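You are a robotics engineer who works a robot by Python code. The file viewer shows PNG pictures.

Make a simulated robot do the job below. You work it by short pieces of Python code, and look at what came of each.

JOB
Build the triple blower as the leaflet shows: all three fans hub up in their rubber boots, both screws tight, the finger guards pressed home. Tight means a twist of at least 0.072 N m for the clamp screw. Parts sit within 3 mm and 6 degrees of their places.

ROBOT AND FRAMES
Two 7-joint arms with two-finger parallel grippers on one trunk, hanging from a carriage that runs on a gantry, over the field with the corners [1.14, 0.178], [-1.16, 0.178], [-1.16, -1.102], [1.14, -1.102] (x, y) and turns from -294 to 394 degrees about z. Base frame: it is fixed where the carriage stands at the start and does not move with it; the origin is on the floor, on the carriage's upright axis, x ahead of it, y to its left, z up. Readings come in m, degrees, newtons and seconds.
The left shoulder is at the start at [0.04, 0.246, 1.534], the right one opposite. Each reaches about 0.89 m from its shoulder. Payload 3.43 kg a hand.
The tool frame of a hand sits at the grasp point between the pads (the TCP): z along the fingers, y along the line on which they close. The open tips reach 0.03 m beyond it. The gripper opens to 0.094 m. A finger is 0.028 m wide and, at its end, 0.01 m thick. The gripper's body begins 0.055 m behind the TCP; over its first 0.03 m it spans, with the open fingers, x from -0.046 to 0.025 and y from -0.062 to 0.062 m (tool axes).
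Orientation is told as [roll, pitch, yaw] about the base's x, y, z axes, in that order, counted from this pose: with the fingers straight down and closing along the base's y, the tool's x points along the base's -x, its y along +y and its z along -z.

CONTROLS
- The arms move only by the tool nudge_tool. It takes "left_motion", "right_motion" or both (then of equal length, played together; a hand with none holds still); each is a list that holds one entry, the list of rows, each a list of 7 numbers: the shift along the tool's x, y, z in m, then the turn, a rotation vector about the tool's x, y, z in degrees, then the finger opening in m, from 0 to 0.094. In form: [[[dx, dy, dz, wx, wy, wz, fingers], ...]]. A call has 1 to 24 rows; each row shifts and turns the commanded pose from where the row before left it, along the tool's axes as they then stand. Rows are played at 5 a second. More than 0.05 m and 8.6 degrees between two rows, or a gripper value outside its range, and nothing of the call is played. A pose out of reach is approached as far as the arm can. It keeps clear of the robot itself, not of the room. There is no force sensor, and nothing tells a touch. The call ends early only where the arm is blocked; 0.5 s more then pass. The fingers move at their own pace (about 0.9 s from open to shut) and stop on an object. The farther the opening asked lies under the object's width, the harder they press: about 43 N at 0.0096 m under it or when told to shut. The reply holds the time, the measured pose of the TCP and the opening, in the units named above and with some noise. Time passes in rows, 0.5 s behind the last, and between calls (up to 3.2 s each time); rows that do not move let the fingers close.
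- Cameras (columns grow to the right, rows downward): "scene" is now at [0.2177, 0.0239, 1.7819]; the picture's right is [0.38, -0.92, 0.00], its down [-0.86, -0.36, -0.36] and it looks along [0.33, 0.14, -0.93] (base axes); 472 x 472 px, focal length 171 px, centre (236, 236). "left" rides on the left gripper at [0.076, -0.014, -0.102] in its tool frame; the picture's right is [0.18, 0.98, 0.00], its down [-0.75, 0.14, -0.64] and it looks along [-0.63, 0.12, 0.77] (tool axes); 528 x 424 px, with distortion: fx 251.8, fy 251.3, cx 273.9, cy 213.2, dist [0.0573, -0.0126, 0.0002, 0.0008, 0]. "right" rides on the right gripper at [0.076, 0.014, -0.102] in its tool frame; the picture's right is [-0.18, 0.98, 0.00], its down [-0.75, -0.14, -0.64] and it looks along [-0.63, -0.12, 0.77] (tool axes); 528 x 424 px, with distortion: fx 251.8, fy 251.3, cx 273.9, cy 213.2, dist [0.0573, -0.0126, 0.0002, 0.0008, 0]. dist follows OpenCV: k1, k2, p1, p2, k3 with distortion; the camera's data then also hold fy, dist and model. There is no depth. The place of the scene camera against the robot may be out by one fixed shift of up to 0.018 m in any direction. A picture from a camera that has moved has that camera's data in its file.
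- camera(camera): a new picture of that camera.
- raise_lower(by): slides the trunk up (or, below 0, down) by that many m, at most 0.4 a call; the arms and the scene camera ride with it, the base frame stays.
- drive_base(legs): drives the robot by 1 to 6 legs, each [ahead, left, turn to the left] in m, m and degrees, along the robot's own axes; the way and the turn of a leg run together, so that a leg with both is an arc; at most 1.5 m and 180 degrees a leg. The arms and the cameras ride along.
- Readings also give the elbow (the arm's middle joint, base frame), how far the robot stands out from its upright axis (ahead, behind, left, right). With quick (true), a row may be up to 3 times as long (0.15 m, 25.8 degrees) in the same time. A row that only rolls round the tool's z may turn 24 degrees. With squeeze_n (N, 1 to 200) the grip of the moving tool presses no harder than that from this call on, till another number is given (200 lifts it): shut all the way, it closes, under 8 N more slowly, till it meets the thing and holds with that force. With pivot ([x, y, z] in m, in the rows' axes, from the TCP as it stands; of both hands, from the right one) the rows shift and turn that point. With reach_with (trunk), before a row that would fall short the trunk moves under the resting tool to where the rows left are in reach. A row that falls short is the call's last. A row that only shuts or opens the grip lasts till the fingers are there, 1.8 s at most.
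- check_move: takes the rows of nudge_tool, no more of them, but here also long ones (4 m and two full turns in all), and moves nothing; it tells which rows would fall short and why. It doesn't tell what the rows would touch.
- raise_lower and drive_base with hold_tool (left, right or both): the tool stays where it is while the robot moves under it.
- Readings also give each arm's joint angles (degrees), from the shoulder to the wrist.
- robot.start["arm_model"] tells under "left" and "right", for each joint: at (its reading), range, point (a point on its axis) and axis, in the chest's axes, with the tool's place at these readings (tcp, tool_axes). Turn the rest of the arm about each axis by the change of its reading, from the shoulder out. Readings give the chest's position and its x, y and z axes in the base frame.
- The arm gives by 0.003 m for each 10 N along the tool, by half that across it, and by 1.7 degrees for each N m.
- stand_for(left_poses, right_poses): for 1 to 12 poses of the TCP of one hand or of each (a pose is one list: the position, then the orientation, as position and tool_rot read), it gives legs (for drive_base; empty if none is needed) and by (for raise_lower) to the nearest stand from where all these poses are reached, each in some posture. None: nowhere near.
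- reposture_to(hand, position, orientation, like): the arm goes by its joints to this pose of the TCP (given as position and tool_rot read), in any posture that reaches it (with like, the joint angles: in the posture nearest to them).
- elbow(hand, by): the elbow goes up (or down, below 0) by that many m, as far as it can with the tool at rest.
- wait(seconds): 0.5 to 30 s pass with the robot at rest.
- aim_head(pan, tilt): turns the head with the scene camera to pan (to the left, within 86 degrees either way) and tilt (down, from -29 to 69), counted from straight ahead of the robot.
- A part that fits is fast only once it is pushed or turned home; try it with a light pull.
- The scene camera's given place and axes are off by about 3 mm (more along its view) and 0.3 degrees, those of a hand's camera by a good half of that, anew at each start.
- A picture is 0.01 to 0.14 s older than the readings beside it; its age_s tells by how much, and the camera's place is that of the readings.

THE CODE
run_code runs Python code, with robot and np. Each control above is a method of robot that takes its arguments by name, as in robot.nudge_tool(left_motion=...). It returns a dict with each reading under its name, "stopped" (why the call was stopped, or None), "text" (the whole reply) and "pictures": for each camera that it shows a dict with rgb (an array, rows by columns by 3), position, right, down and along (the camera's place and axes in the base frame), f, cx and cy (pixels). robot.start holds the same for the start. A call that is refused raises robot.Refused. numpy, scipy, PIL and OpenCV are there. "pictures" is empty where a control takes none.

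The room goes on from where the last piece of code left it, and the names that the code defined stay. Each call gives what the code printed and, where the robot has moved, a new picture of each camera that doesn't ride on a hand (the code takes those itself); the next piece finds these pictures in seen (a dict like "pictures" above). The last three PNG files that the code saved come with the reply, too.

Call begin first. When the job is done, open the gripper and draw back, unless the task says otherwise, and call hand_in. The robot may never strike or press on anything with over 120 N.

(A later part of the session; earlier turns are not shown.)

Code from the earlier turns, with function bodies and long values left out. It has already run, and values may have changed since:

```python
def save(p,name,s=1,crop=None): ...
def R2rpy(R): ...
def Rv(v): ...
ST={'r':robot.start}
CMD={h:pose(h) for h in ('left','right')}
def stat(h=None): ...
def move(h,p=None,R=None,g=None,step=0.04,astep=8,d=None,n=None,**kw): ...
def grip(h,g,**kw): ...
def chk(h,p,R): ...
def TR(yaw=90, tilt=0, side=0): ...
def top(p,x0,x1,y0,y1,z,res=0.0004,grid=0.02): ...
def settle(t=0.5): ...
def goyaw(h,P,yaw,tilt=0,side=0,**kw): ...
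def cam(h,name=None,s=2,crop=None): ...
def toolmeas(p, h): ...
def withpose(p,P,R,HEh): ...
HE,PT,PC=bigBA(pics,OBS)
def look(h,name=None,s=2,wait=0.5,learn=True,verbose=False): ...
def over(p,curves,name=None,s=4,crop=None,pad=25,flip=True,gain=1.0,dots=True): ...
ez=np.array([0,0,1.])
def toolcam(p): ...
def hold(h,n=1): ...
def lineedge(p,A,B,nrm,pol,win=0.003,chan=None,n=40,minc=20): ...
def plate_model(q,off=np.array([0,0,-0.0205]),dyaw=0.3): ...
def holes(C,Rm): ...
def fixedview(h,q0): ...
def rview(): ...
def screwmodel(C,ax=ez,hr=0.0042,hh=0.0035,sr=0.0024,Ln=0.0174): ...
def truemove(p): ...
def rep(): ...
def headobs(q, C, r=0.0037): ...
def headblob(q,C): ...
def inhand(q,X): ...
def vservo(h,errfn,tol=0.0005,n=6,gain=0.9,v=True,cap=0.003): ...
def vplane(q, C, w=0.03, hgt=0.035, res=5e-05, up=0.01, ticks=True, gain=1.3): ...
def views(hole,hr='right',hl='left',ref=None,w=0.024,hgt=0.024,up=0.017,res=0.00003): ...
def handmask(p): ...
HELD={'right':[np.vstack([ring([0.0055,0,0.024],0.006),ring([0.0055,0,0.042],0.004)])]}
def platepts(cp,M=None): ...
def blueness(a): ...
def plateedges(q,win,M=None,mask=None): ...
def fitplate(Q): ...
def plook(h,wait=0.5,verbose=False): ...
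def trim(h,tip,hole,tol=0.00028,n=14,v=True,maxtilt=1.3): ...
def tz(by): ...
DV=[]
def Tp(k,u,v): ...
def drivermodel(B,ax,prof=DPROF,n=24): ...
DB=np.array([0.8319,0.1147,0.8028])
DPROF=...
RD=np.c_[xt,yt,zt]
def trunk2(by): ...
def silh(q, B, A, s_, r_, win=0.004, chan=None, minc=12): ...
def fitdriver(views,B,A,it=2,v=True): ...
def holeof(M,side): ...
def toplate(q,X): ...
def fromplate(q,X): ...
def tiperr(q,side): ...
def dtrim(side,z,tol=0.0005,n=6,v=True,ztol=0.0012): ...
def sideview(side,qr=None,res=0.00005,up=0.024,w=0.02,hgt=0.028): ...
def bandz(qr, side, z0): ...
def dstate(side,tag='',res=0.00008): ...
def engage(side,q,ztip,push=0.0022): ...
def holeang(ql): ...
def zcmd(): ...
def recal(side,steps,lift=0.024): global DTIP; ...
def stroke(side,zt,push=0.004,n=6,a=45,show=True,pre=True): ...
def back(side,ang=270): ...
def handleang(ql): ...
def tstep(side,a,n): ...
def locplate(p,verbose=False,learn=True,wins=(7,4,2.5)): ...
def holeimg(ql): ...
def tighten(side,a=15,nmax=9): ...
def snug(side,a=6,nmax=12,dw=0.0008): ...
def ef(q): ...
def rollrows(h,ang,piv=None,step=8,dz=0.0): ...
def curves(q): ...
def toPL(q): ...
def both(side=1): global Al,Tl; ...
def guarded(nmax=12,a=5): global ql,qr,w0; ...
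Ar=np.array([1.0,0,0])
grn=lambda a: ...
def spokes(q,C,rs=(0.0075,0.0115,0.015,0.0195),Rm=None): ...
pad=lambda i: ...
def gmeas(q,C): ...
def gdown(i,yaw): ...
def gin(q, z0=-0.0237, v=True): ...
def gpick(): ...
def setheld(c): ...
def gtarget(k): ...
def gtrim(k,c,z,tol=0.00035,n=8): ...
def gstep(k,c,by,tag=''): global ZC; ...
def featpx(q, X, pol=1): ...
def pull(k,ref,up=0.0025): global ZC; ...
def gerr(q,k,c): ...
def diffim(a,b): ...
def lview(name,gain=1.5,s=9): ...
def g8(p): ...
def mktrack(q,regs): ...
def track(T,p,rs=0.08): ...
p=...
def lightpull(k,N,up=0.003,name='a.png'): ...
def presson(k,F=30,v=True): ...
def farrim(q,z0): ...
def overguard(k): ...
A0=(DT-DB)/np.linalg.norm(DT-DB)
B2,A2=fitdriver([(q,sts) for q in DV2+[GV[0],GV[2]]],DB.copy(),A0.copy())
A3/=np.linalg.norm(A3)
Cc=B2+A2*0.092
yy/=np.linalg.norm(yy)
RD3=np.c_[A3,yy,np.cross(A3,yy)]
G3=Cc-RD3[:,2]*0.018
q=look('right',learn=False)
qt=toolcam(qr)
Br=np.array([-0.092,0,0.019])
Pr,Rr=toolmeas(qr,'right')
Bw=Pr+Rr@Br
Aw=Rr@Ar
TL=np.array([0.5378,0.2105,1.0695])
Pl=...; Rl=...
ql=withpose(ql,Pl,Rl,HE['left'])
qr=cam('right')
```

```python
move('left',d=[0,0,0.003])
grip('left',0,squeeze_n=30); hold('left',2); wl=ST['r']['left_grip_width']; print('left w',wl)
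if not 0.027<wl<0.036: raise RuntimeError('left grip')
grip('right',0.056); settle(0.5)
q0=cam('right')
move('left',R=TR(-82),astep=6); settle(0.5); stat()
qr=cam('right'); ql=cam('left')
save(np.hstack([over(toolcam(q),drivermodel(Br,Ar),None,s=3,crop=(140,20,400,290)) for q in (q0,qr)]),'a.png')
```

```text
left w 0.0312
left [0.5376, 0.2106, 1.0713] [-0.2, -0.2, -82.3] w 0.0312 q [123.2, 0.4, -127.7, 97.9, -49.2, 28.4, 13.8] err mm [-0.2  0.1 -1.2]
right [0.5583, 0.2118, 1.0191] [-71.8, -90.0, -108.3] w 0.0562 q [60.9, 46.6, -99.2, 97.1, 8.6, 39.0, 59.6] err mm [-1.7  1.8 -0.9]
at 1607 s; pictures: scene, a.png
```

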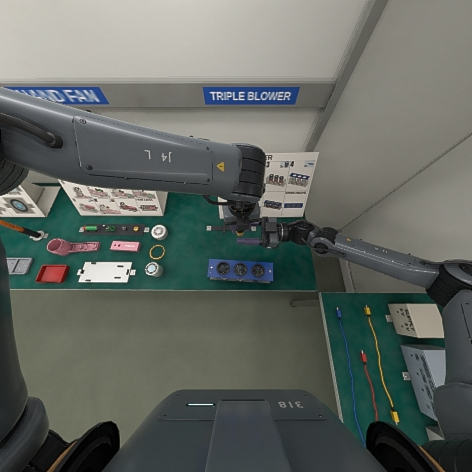

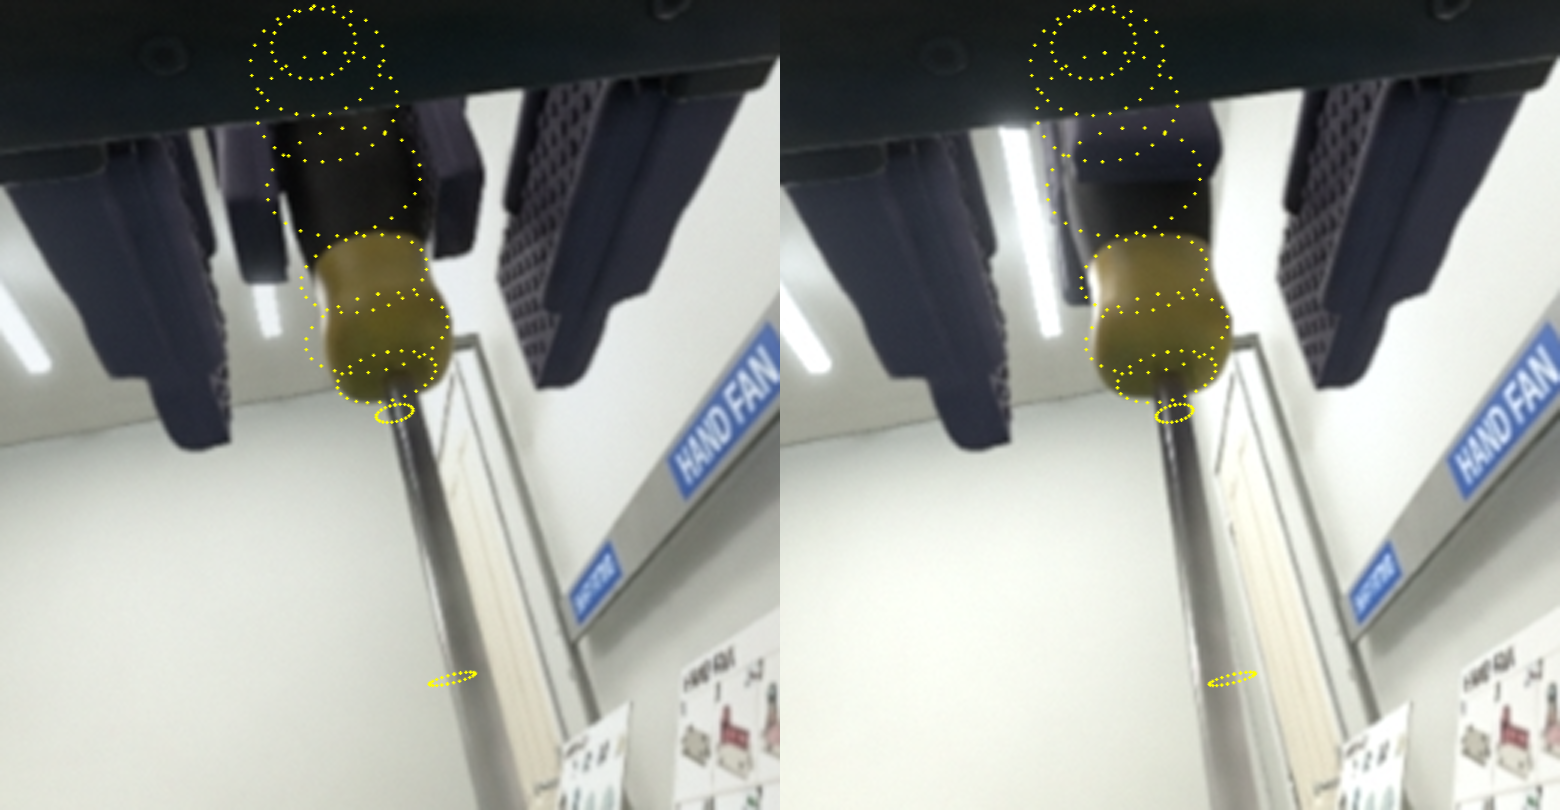

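```python
grip('right',0,squeeze_n=42); hold('right',2); wr=ST['r']['right_grip_width']; print('right w',wr)
if not 0.021<wr<0.029: raise RuntimeError('right grip')
grip('left',0.05); settle(0.5); print('right w',ST['r']['right_grip_width'])
move('left',d=[0,0,0.09],step=0.02)
move('left',R=TR(0),g=0.07); settle(0.5)
ql=cam('left'); Pl,Rl=toolmeas(ql,'left'); ql=withpose(ql,Pl,Rl,HE['left'])
qr=cam('right'); Pr,Rr=toolmeas(qr,'right'); qr=withpose(qr,Pr,Rr,HE['right'])
Bw=Pr+Rr@Br; Aw=Rr@Ar
B4,A4=fitdriver([(qr,[(0.12,0.003),(0.13,0.003),(0.14,0.003),(0.15,0.003),(0.16,0.003)]),(ql,[(0.015,0.016),(0.03,0.016)])],Bw.copy(),Aw.copy()); print(Rr.T@(B4-Pr),Rr.T@A4)
i1=over(ql,drivermodel(Bw,Aw),None,s=3,crop=(150,20,400,290)); i2=over(qr,drivermodel(Bw,Aw),None,s=3,crop=(150,20,400,290))
save(np.hstack([i1,i2]),'a.png')
move('left',[0.30,0.12,1.16],TR(0))
```

```text
right w 0.0263
right w 0.0261
driver fit n 6 res 0.16 [0.528  0.2129 1.1113] [ 0.0161 -0.0247 -0.9996] tip [0.5314 0.2078 0.9059]
[-0.092  -0.0025  0.0297] [ 0.9995  0.0259 -0.0159]
at 1617 s; pictures: scene, a.png
```

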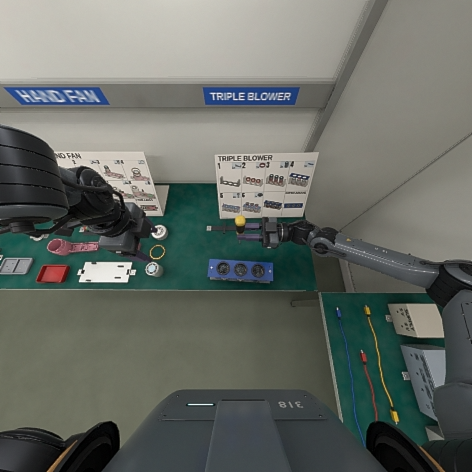

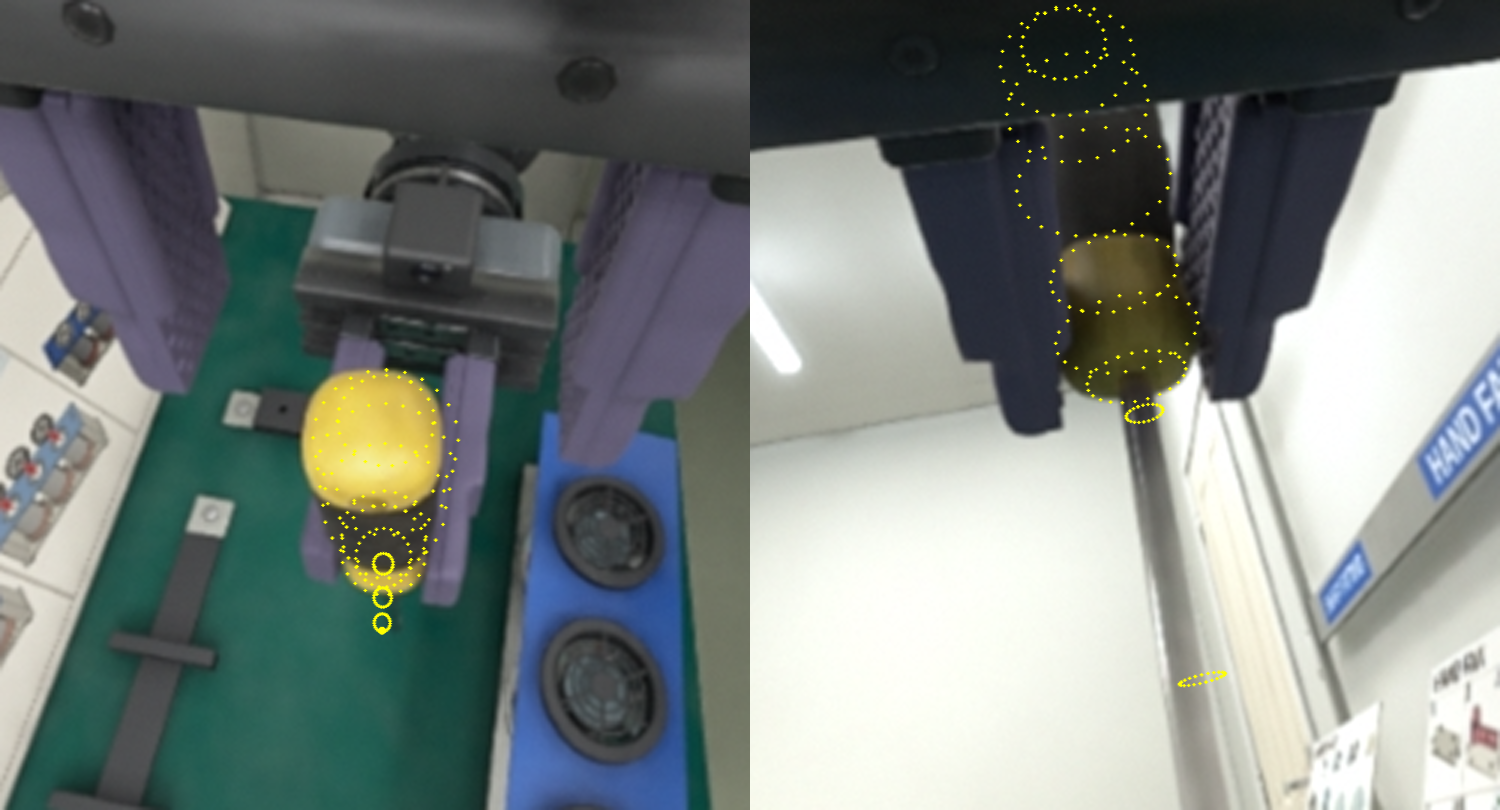

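```python
move('right',[0.64,0.20,1.04],TR(180,50)); move('right',[0.74,0.19,1.04],TR(180,0)); move('right',[0.80,0.19,1.0],TR(266.25,0))
RD4=Rv([0,0,1.4])@RD if (RD@np.array([0,0.025,0]))[0]>0 else Rv([0,0,-1.4])@RD
print('axis',RD4@np.array([1,0.025,0]),A0)
GD4=DB+A0*0.092-RD4[:,2]*0.019; print(GD4)
move('right',GD4+ez*0.06,RD4); q=look('right',verbose=True); print(q['feat'],q['tool'][0]-GD4)
move('right',GD4+ez*0.015,RD4,step=0.02); q=look('right',verbose=True); print(q['feat'],q['tool'][0]-GD4,q['w'])
over(toolcam(q),drivermodel(np.array([-0.092,-0.0025,0.019]),np.array([1,0.025,0])),'a.png',s=2.5,crop=(100,0,450,300))
```

```text
axis [ 0.0659  0.9942 -0.089 ] [ 0.0652  0.9939 -0.089 ]
[0.838  0.2078 0.8135]
loc ['h2'] [ 0.06  0.22 -0.08  0.   -0.   -0.01]
['h2'] [0.0008 0.0015 0.0582]
[] [ 0.0002 -0.0008  0.0154] 0.0258
at 1626 s; pictures: scene, a.png
```

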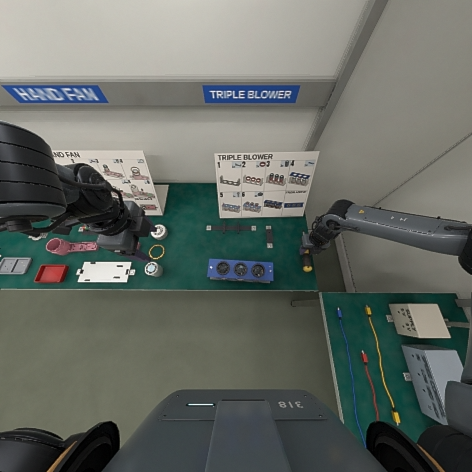

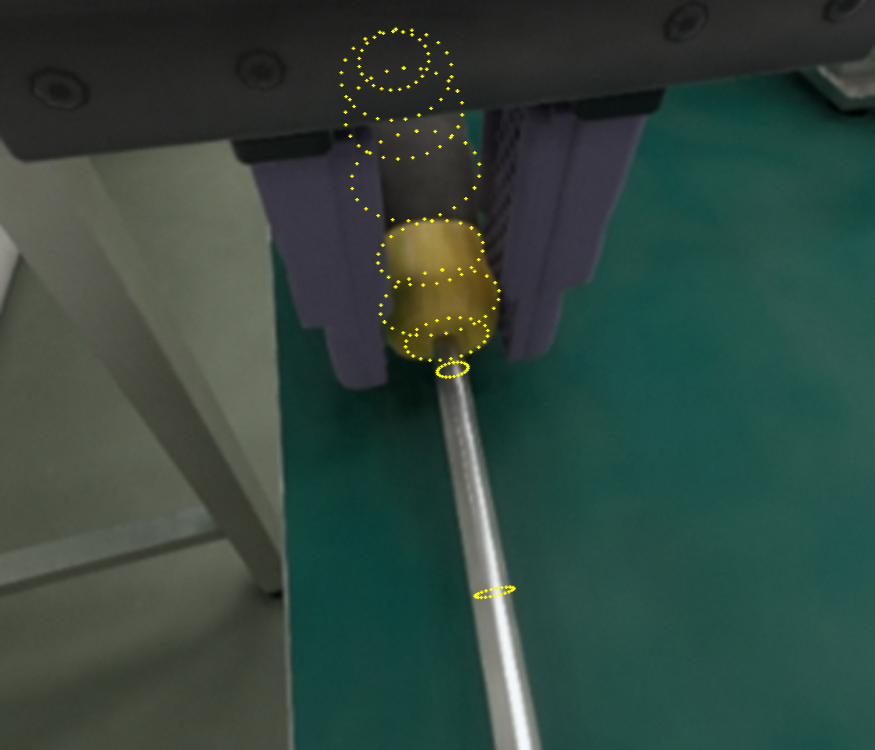

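```python
move('right',d=[0,0,-0.0158],step=0.004); settle(0.5); stat('right')
grip('right',0.038); settle(1.0); grip('right',0.056); settle(1.0); HELD['right']=[]
move('right',d=[0,0,0.07],step=0.015)
goyaw('right',[0.82,0.10,0.95],266.25,0,g=0.094); q=look('right'); q1=q
goyaw('right',[0.83,0.16,0.97],266.25,0); q2=look('right')
ims=[top(q,0.80,0.87,0.10,0.24,0.812,res=0.00025,grid=0) for q in (DV[0],DV[3],DV[4],q1,q2)]
save(np.hstack(ims),'a.png',1.0)
```

```text
right [0.8379, 0.2075, 0.8139] [0.2, -5.1, -92.3] w 0.0258 q [85.0, 40.5, -126.5, 87.4, -53.4, 1.7, -39.8] err mm [-0.2 -0.1  1. ]
at 1636 s; pictures: scene, a.png
```

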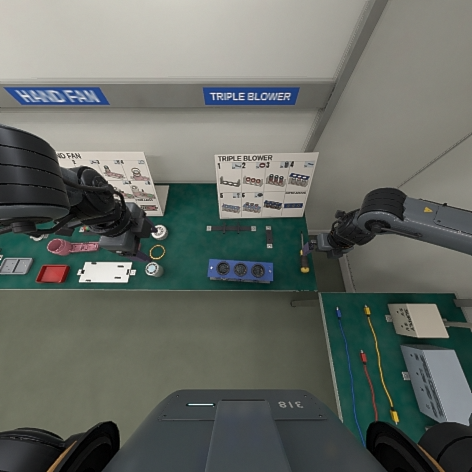

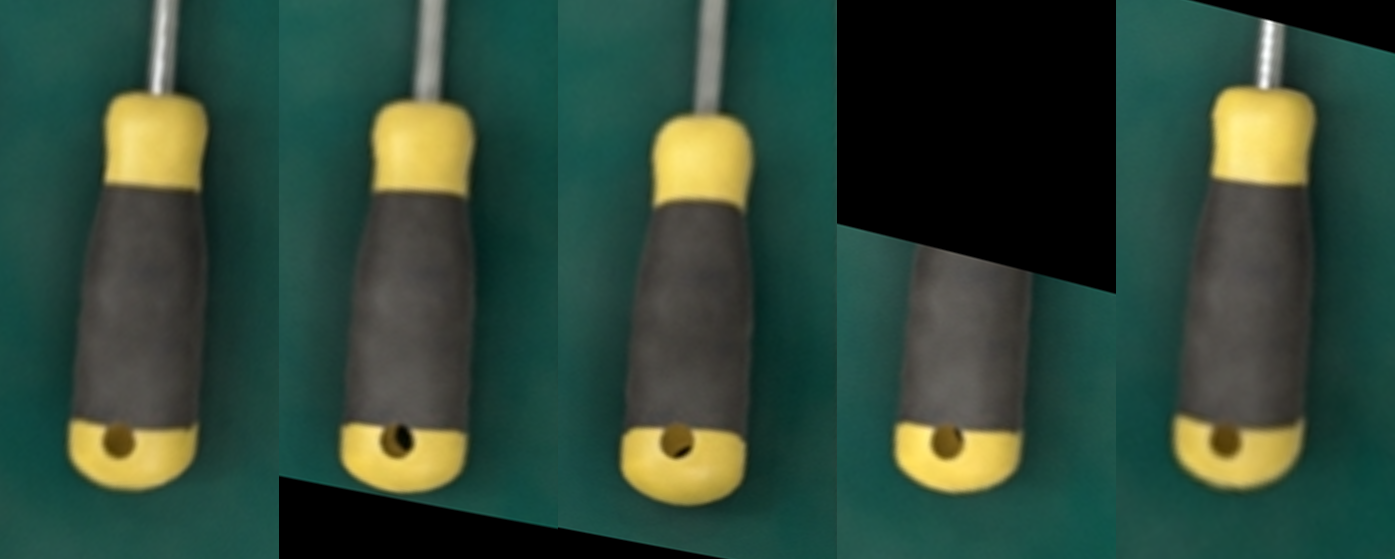

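```python
goyaw('right',[0.74,0.16,1.03],180,0); goyaw('right',[0.74,0.24,1.0],100,25); q=look('right')
save(np.rot90(q['rgb'][:260],2),'a.png',2.6)
goyaw('right',[0.68,0.14,1.03],150,0); goyaw('right',[0.545,0.115,1.07],86.5,0); q=plook('right',verbose=True)
p=toPL(q); save(np.clip(top(p,-0.15,0.15,-0.05,0.05,0.004,res=0.00025,grid=0)*1.3,0,255).astype(np.uint8),'b.png',1.1)
print(q['M']['C'],q['M']['yaw'])
goyaw('right',[0.78,0.10,1.12],150,0,g=0.094); grip('left',0.094); settle(1.0); stat()
cam('scene','s.png',s=3,crop=(120,130,380,330));
```

```text
NOTE right hand out of reach, approached as far as the arm can row 6 (row 6: joint 5, 7 at its end (1 is at the shoulder); short by 0.006 m and 3.0 degrees)
STOPPED None
Traceback (most recent call last):
  File "code189", line 3, in <module>
    goyaw('right',[0.68,0.14,1.03],150,0); goyaw('right',[0.545,0.115,1.07],86.5,0); q=plook('right',verbose=True)
                                           ~~~~~^^^^^^^^^^^^^^^^^^^^^^^^^^^^^^^^^^^
  File "code18", line 4, in goyaw
    return move(h,P,TR(yaw,tilt,side),**kw)
  File "code3", line 42, in move
    return play(h,mkrows(p0,Ra,p1,R,GR[h] if g is None else g,step,astep,n),**kw)
  File "code5", line 27, in play
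    print('STOPPED',r['stopped']); resync(h); raise RuntimeError('move fell short: '+r['text'])
                                              ^^^^^^^^^^^^^^^^^^^^^^^^^^^^^^^^^^^^^^^^^^^^^^^^^
RuntimeError: move fell short: t: 1644.7
left_position: [0.2996, 0.1245, 1.1605]
left_tool_rot: [-0.1, -0.1, -0.5]
left_grip_width: 0.0697
left_joint angles: [135.9, 48.1, -121.8, 130.3, -74.3, 25.1, 76.4]
left_elbow: [0.0557, -0.0302, 1.4781]
right_position: [0.5856, 0.1222, 1.0581]
right_tool_rot: [0.1, 0.4, 104.6]
right_grip_width: 0.0938
right_joint angles: [98.0, 20.5, -96.1, 117.4, -83.6, 5.6, 172.5]
right_elbow: [0.8704, 0.1204, 1.3542]
right hand out of reach, approached as far as the arm can: row 6 (row 6: joint 5, 7 at its end (1 is at the shoulder); short by 0.006 m and 3.0 degrees)
right joints allow a turn about the tool's z of: [0.0, -350.0]
trunk travel left (down, up): [-0.464, 0.317]
robot x, y, heading: [0.5343, -0.2492, 90.5]
stands out: [0.427, 0.094, 0.559, 0.396]
chest position: [0.5377, -0.2488, 1.3112]
chest axes: [[-0.0079, 1.0, 0.0001], [-1.0, -0.0079, -0.0002], [-0.0002, -0.0001, 1.0]]
head pan, tilt: [0.0, 68.0]
at 1645 s; pictures: scene, a.png
```

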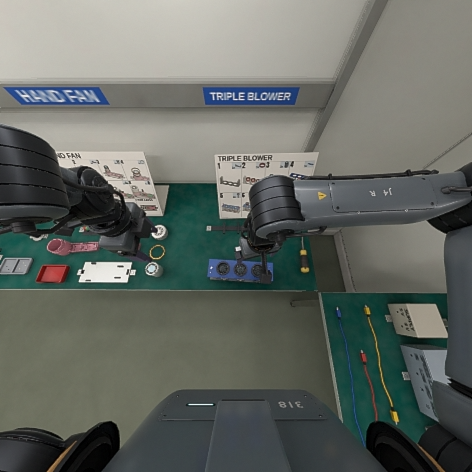

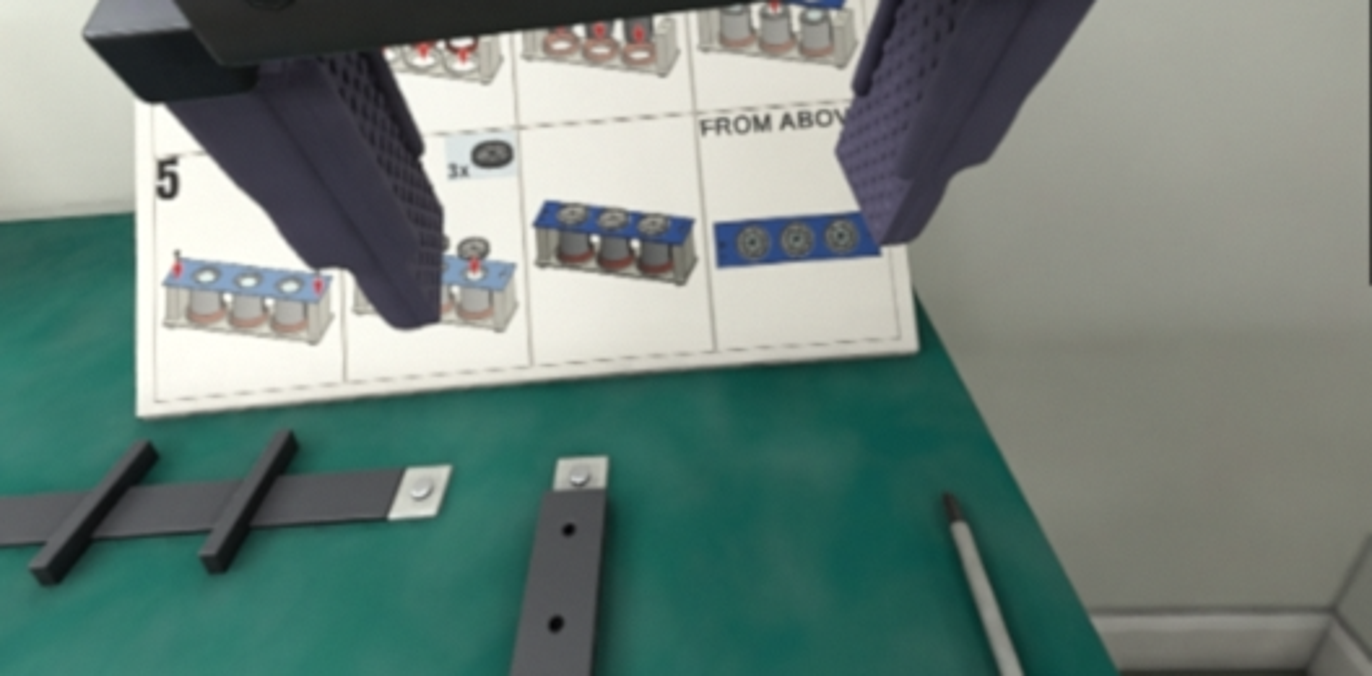

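```python
q=plook('right',verbose=True); p=toPL(q)
save(np.clip(top(p,-0.15,0.15,-0.05,0.05,0.004,res=0.00025,grid=0)*1.3,0,255).astype(np.uint8),'b.png',1.1)
print(q['M']['C'],q['M']['yaw'])
goyaw('right',[0.78,0.10,1.10],170,0,g=0.094); grip('left',0.094); settle(1.0); stat()
cam('scene','s.png',s=3.5,crop=(120,130,380,330));
```

```text
locplate right [-0.    0.06 -0.25 -0.   -0.   -0.    0.03 -0.57 -0.06] [ 0 52 60] res 0.09
[0.5432 0.111  0.8669] -3.3389175387324723
left [0.2991, 0.1246, 1.1606] [-0.1, -0.1, -0.5] w 0.0936 q [136.0, 48.2, -121.7, 130.3, -74.4, 25.2, 76.3] err mm [-0.9  4.6  0.6]
right [0.7791, 0.1017, 1.0978] [-0.4, 0.0, 170.5] w 0.0938 q [126.9, 52.6, -121.5, 136.1, -73.7, 13.8, 89.4] err mm [-0.9  1.7 -2.2]
at 1649 s; pictures: scene, b.png, s.png
```

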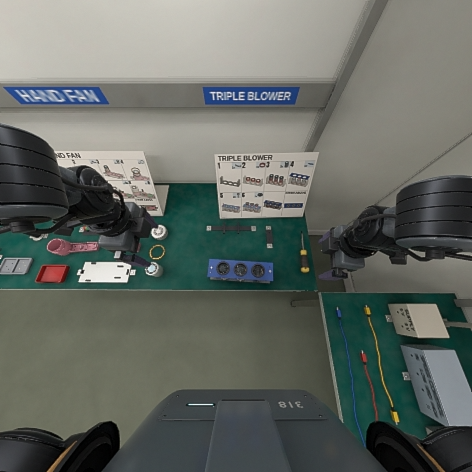

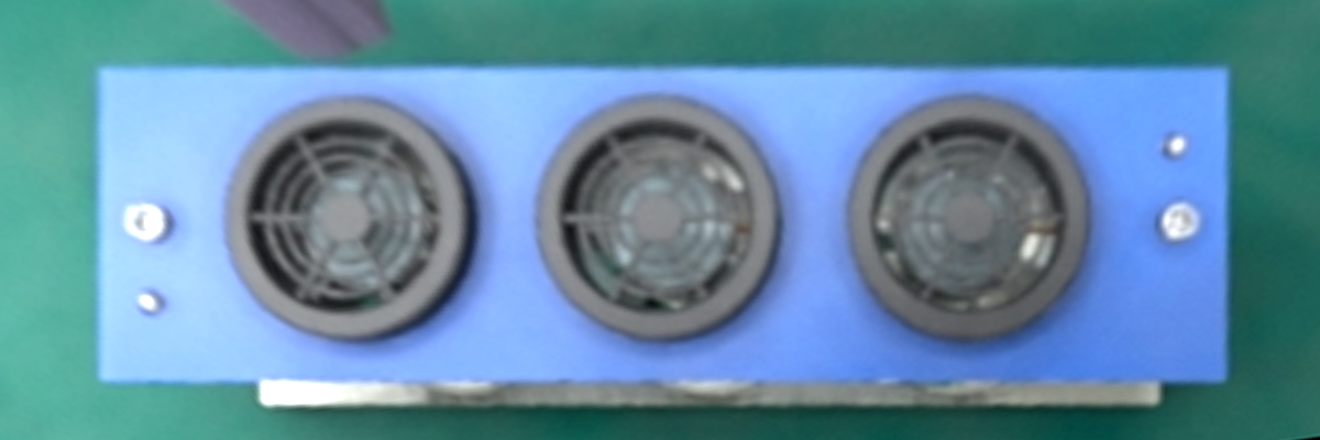

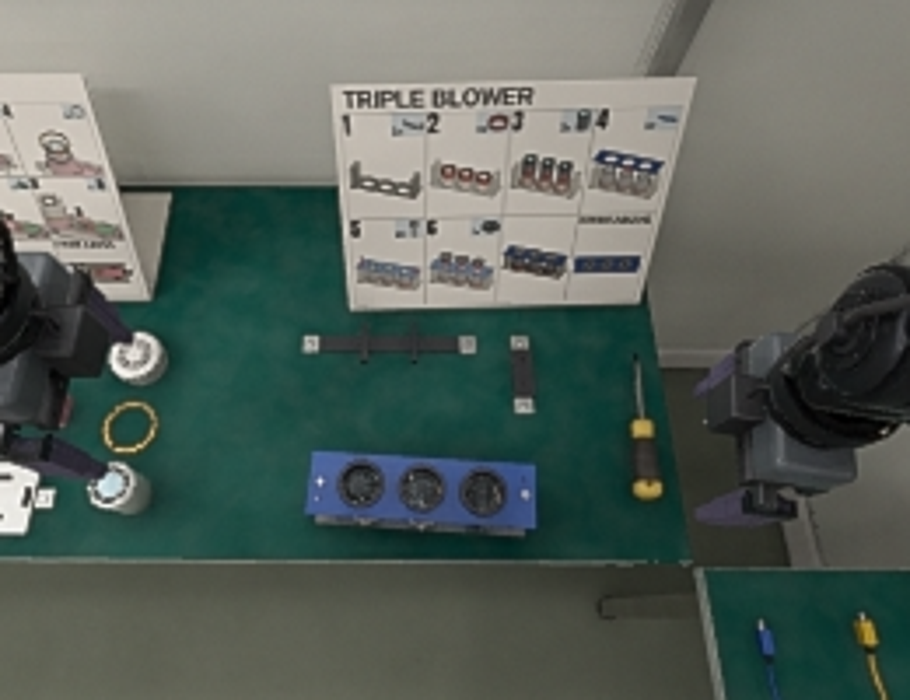

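Request:
hand_in()

```text
Handed in.
```

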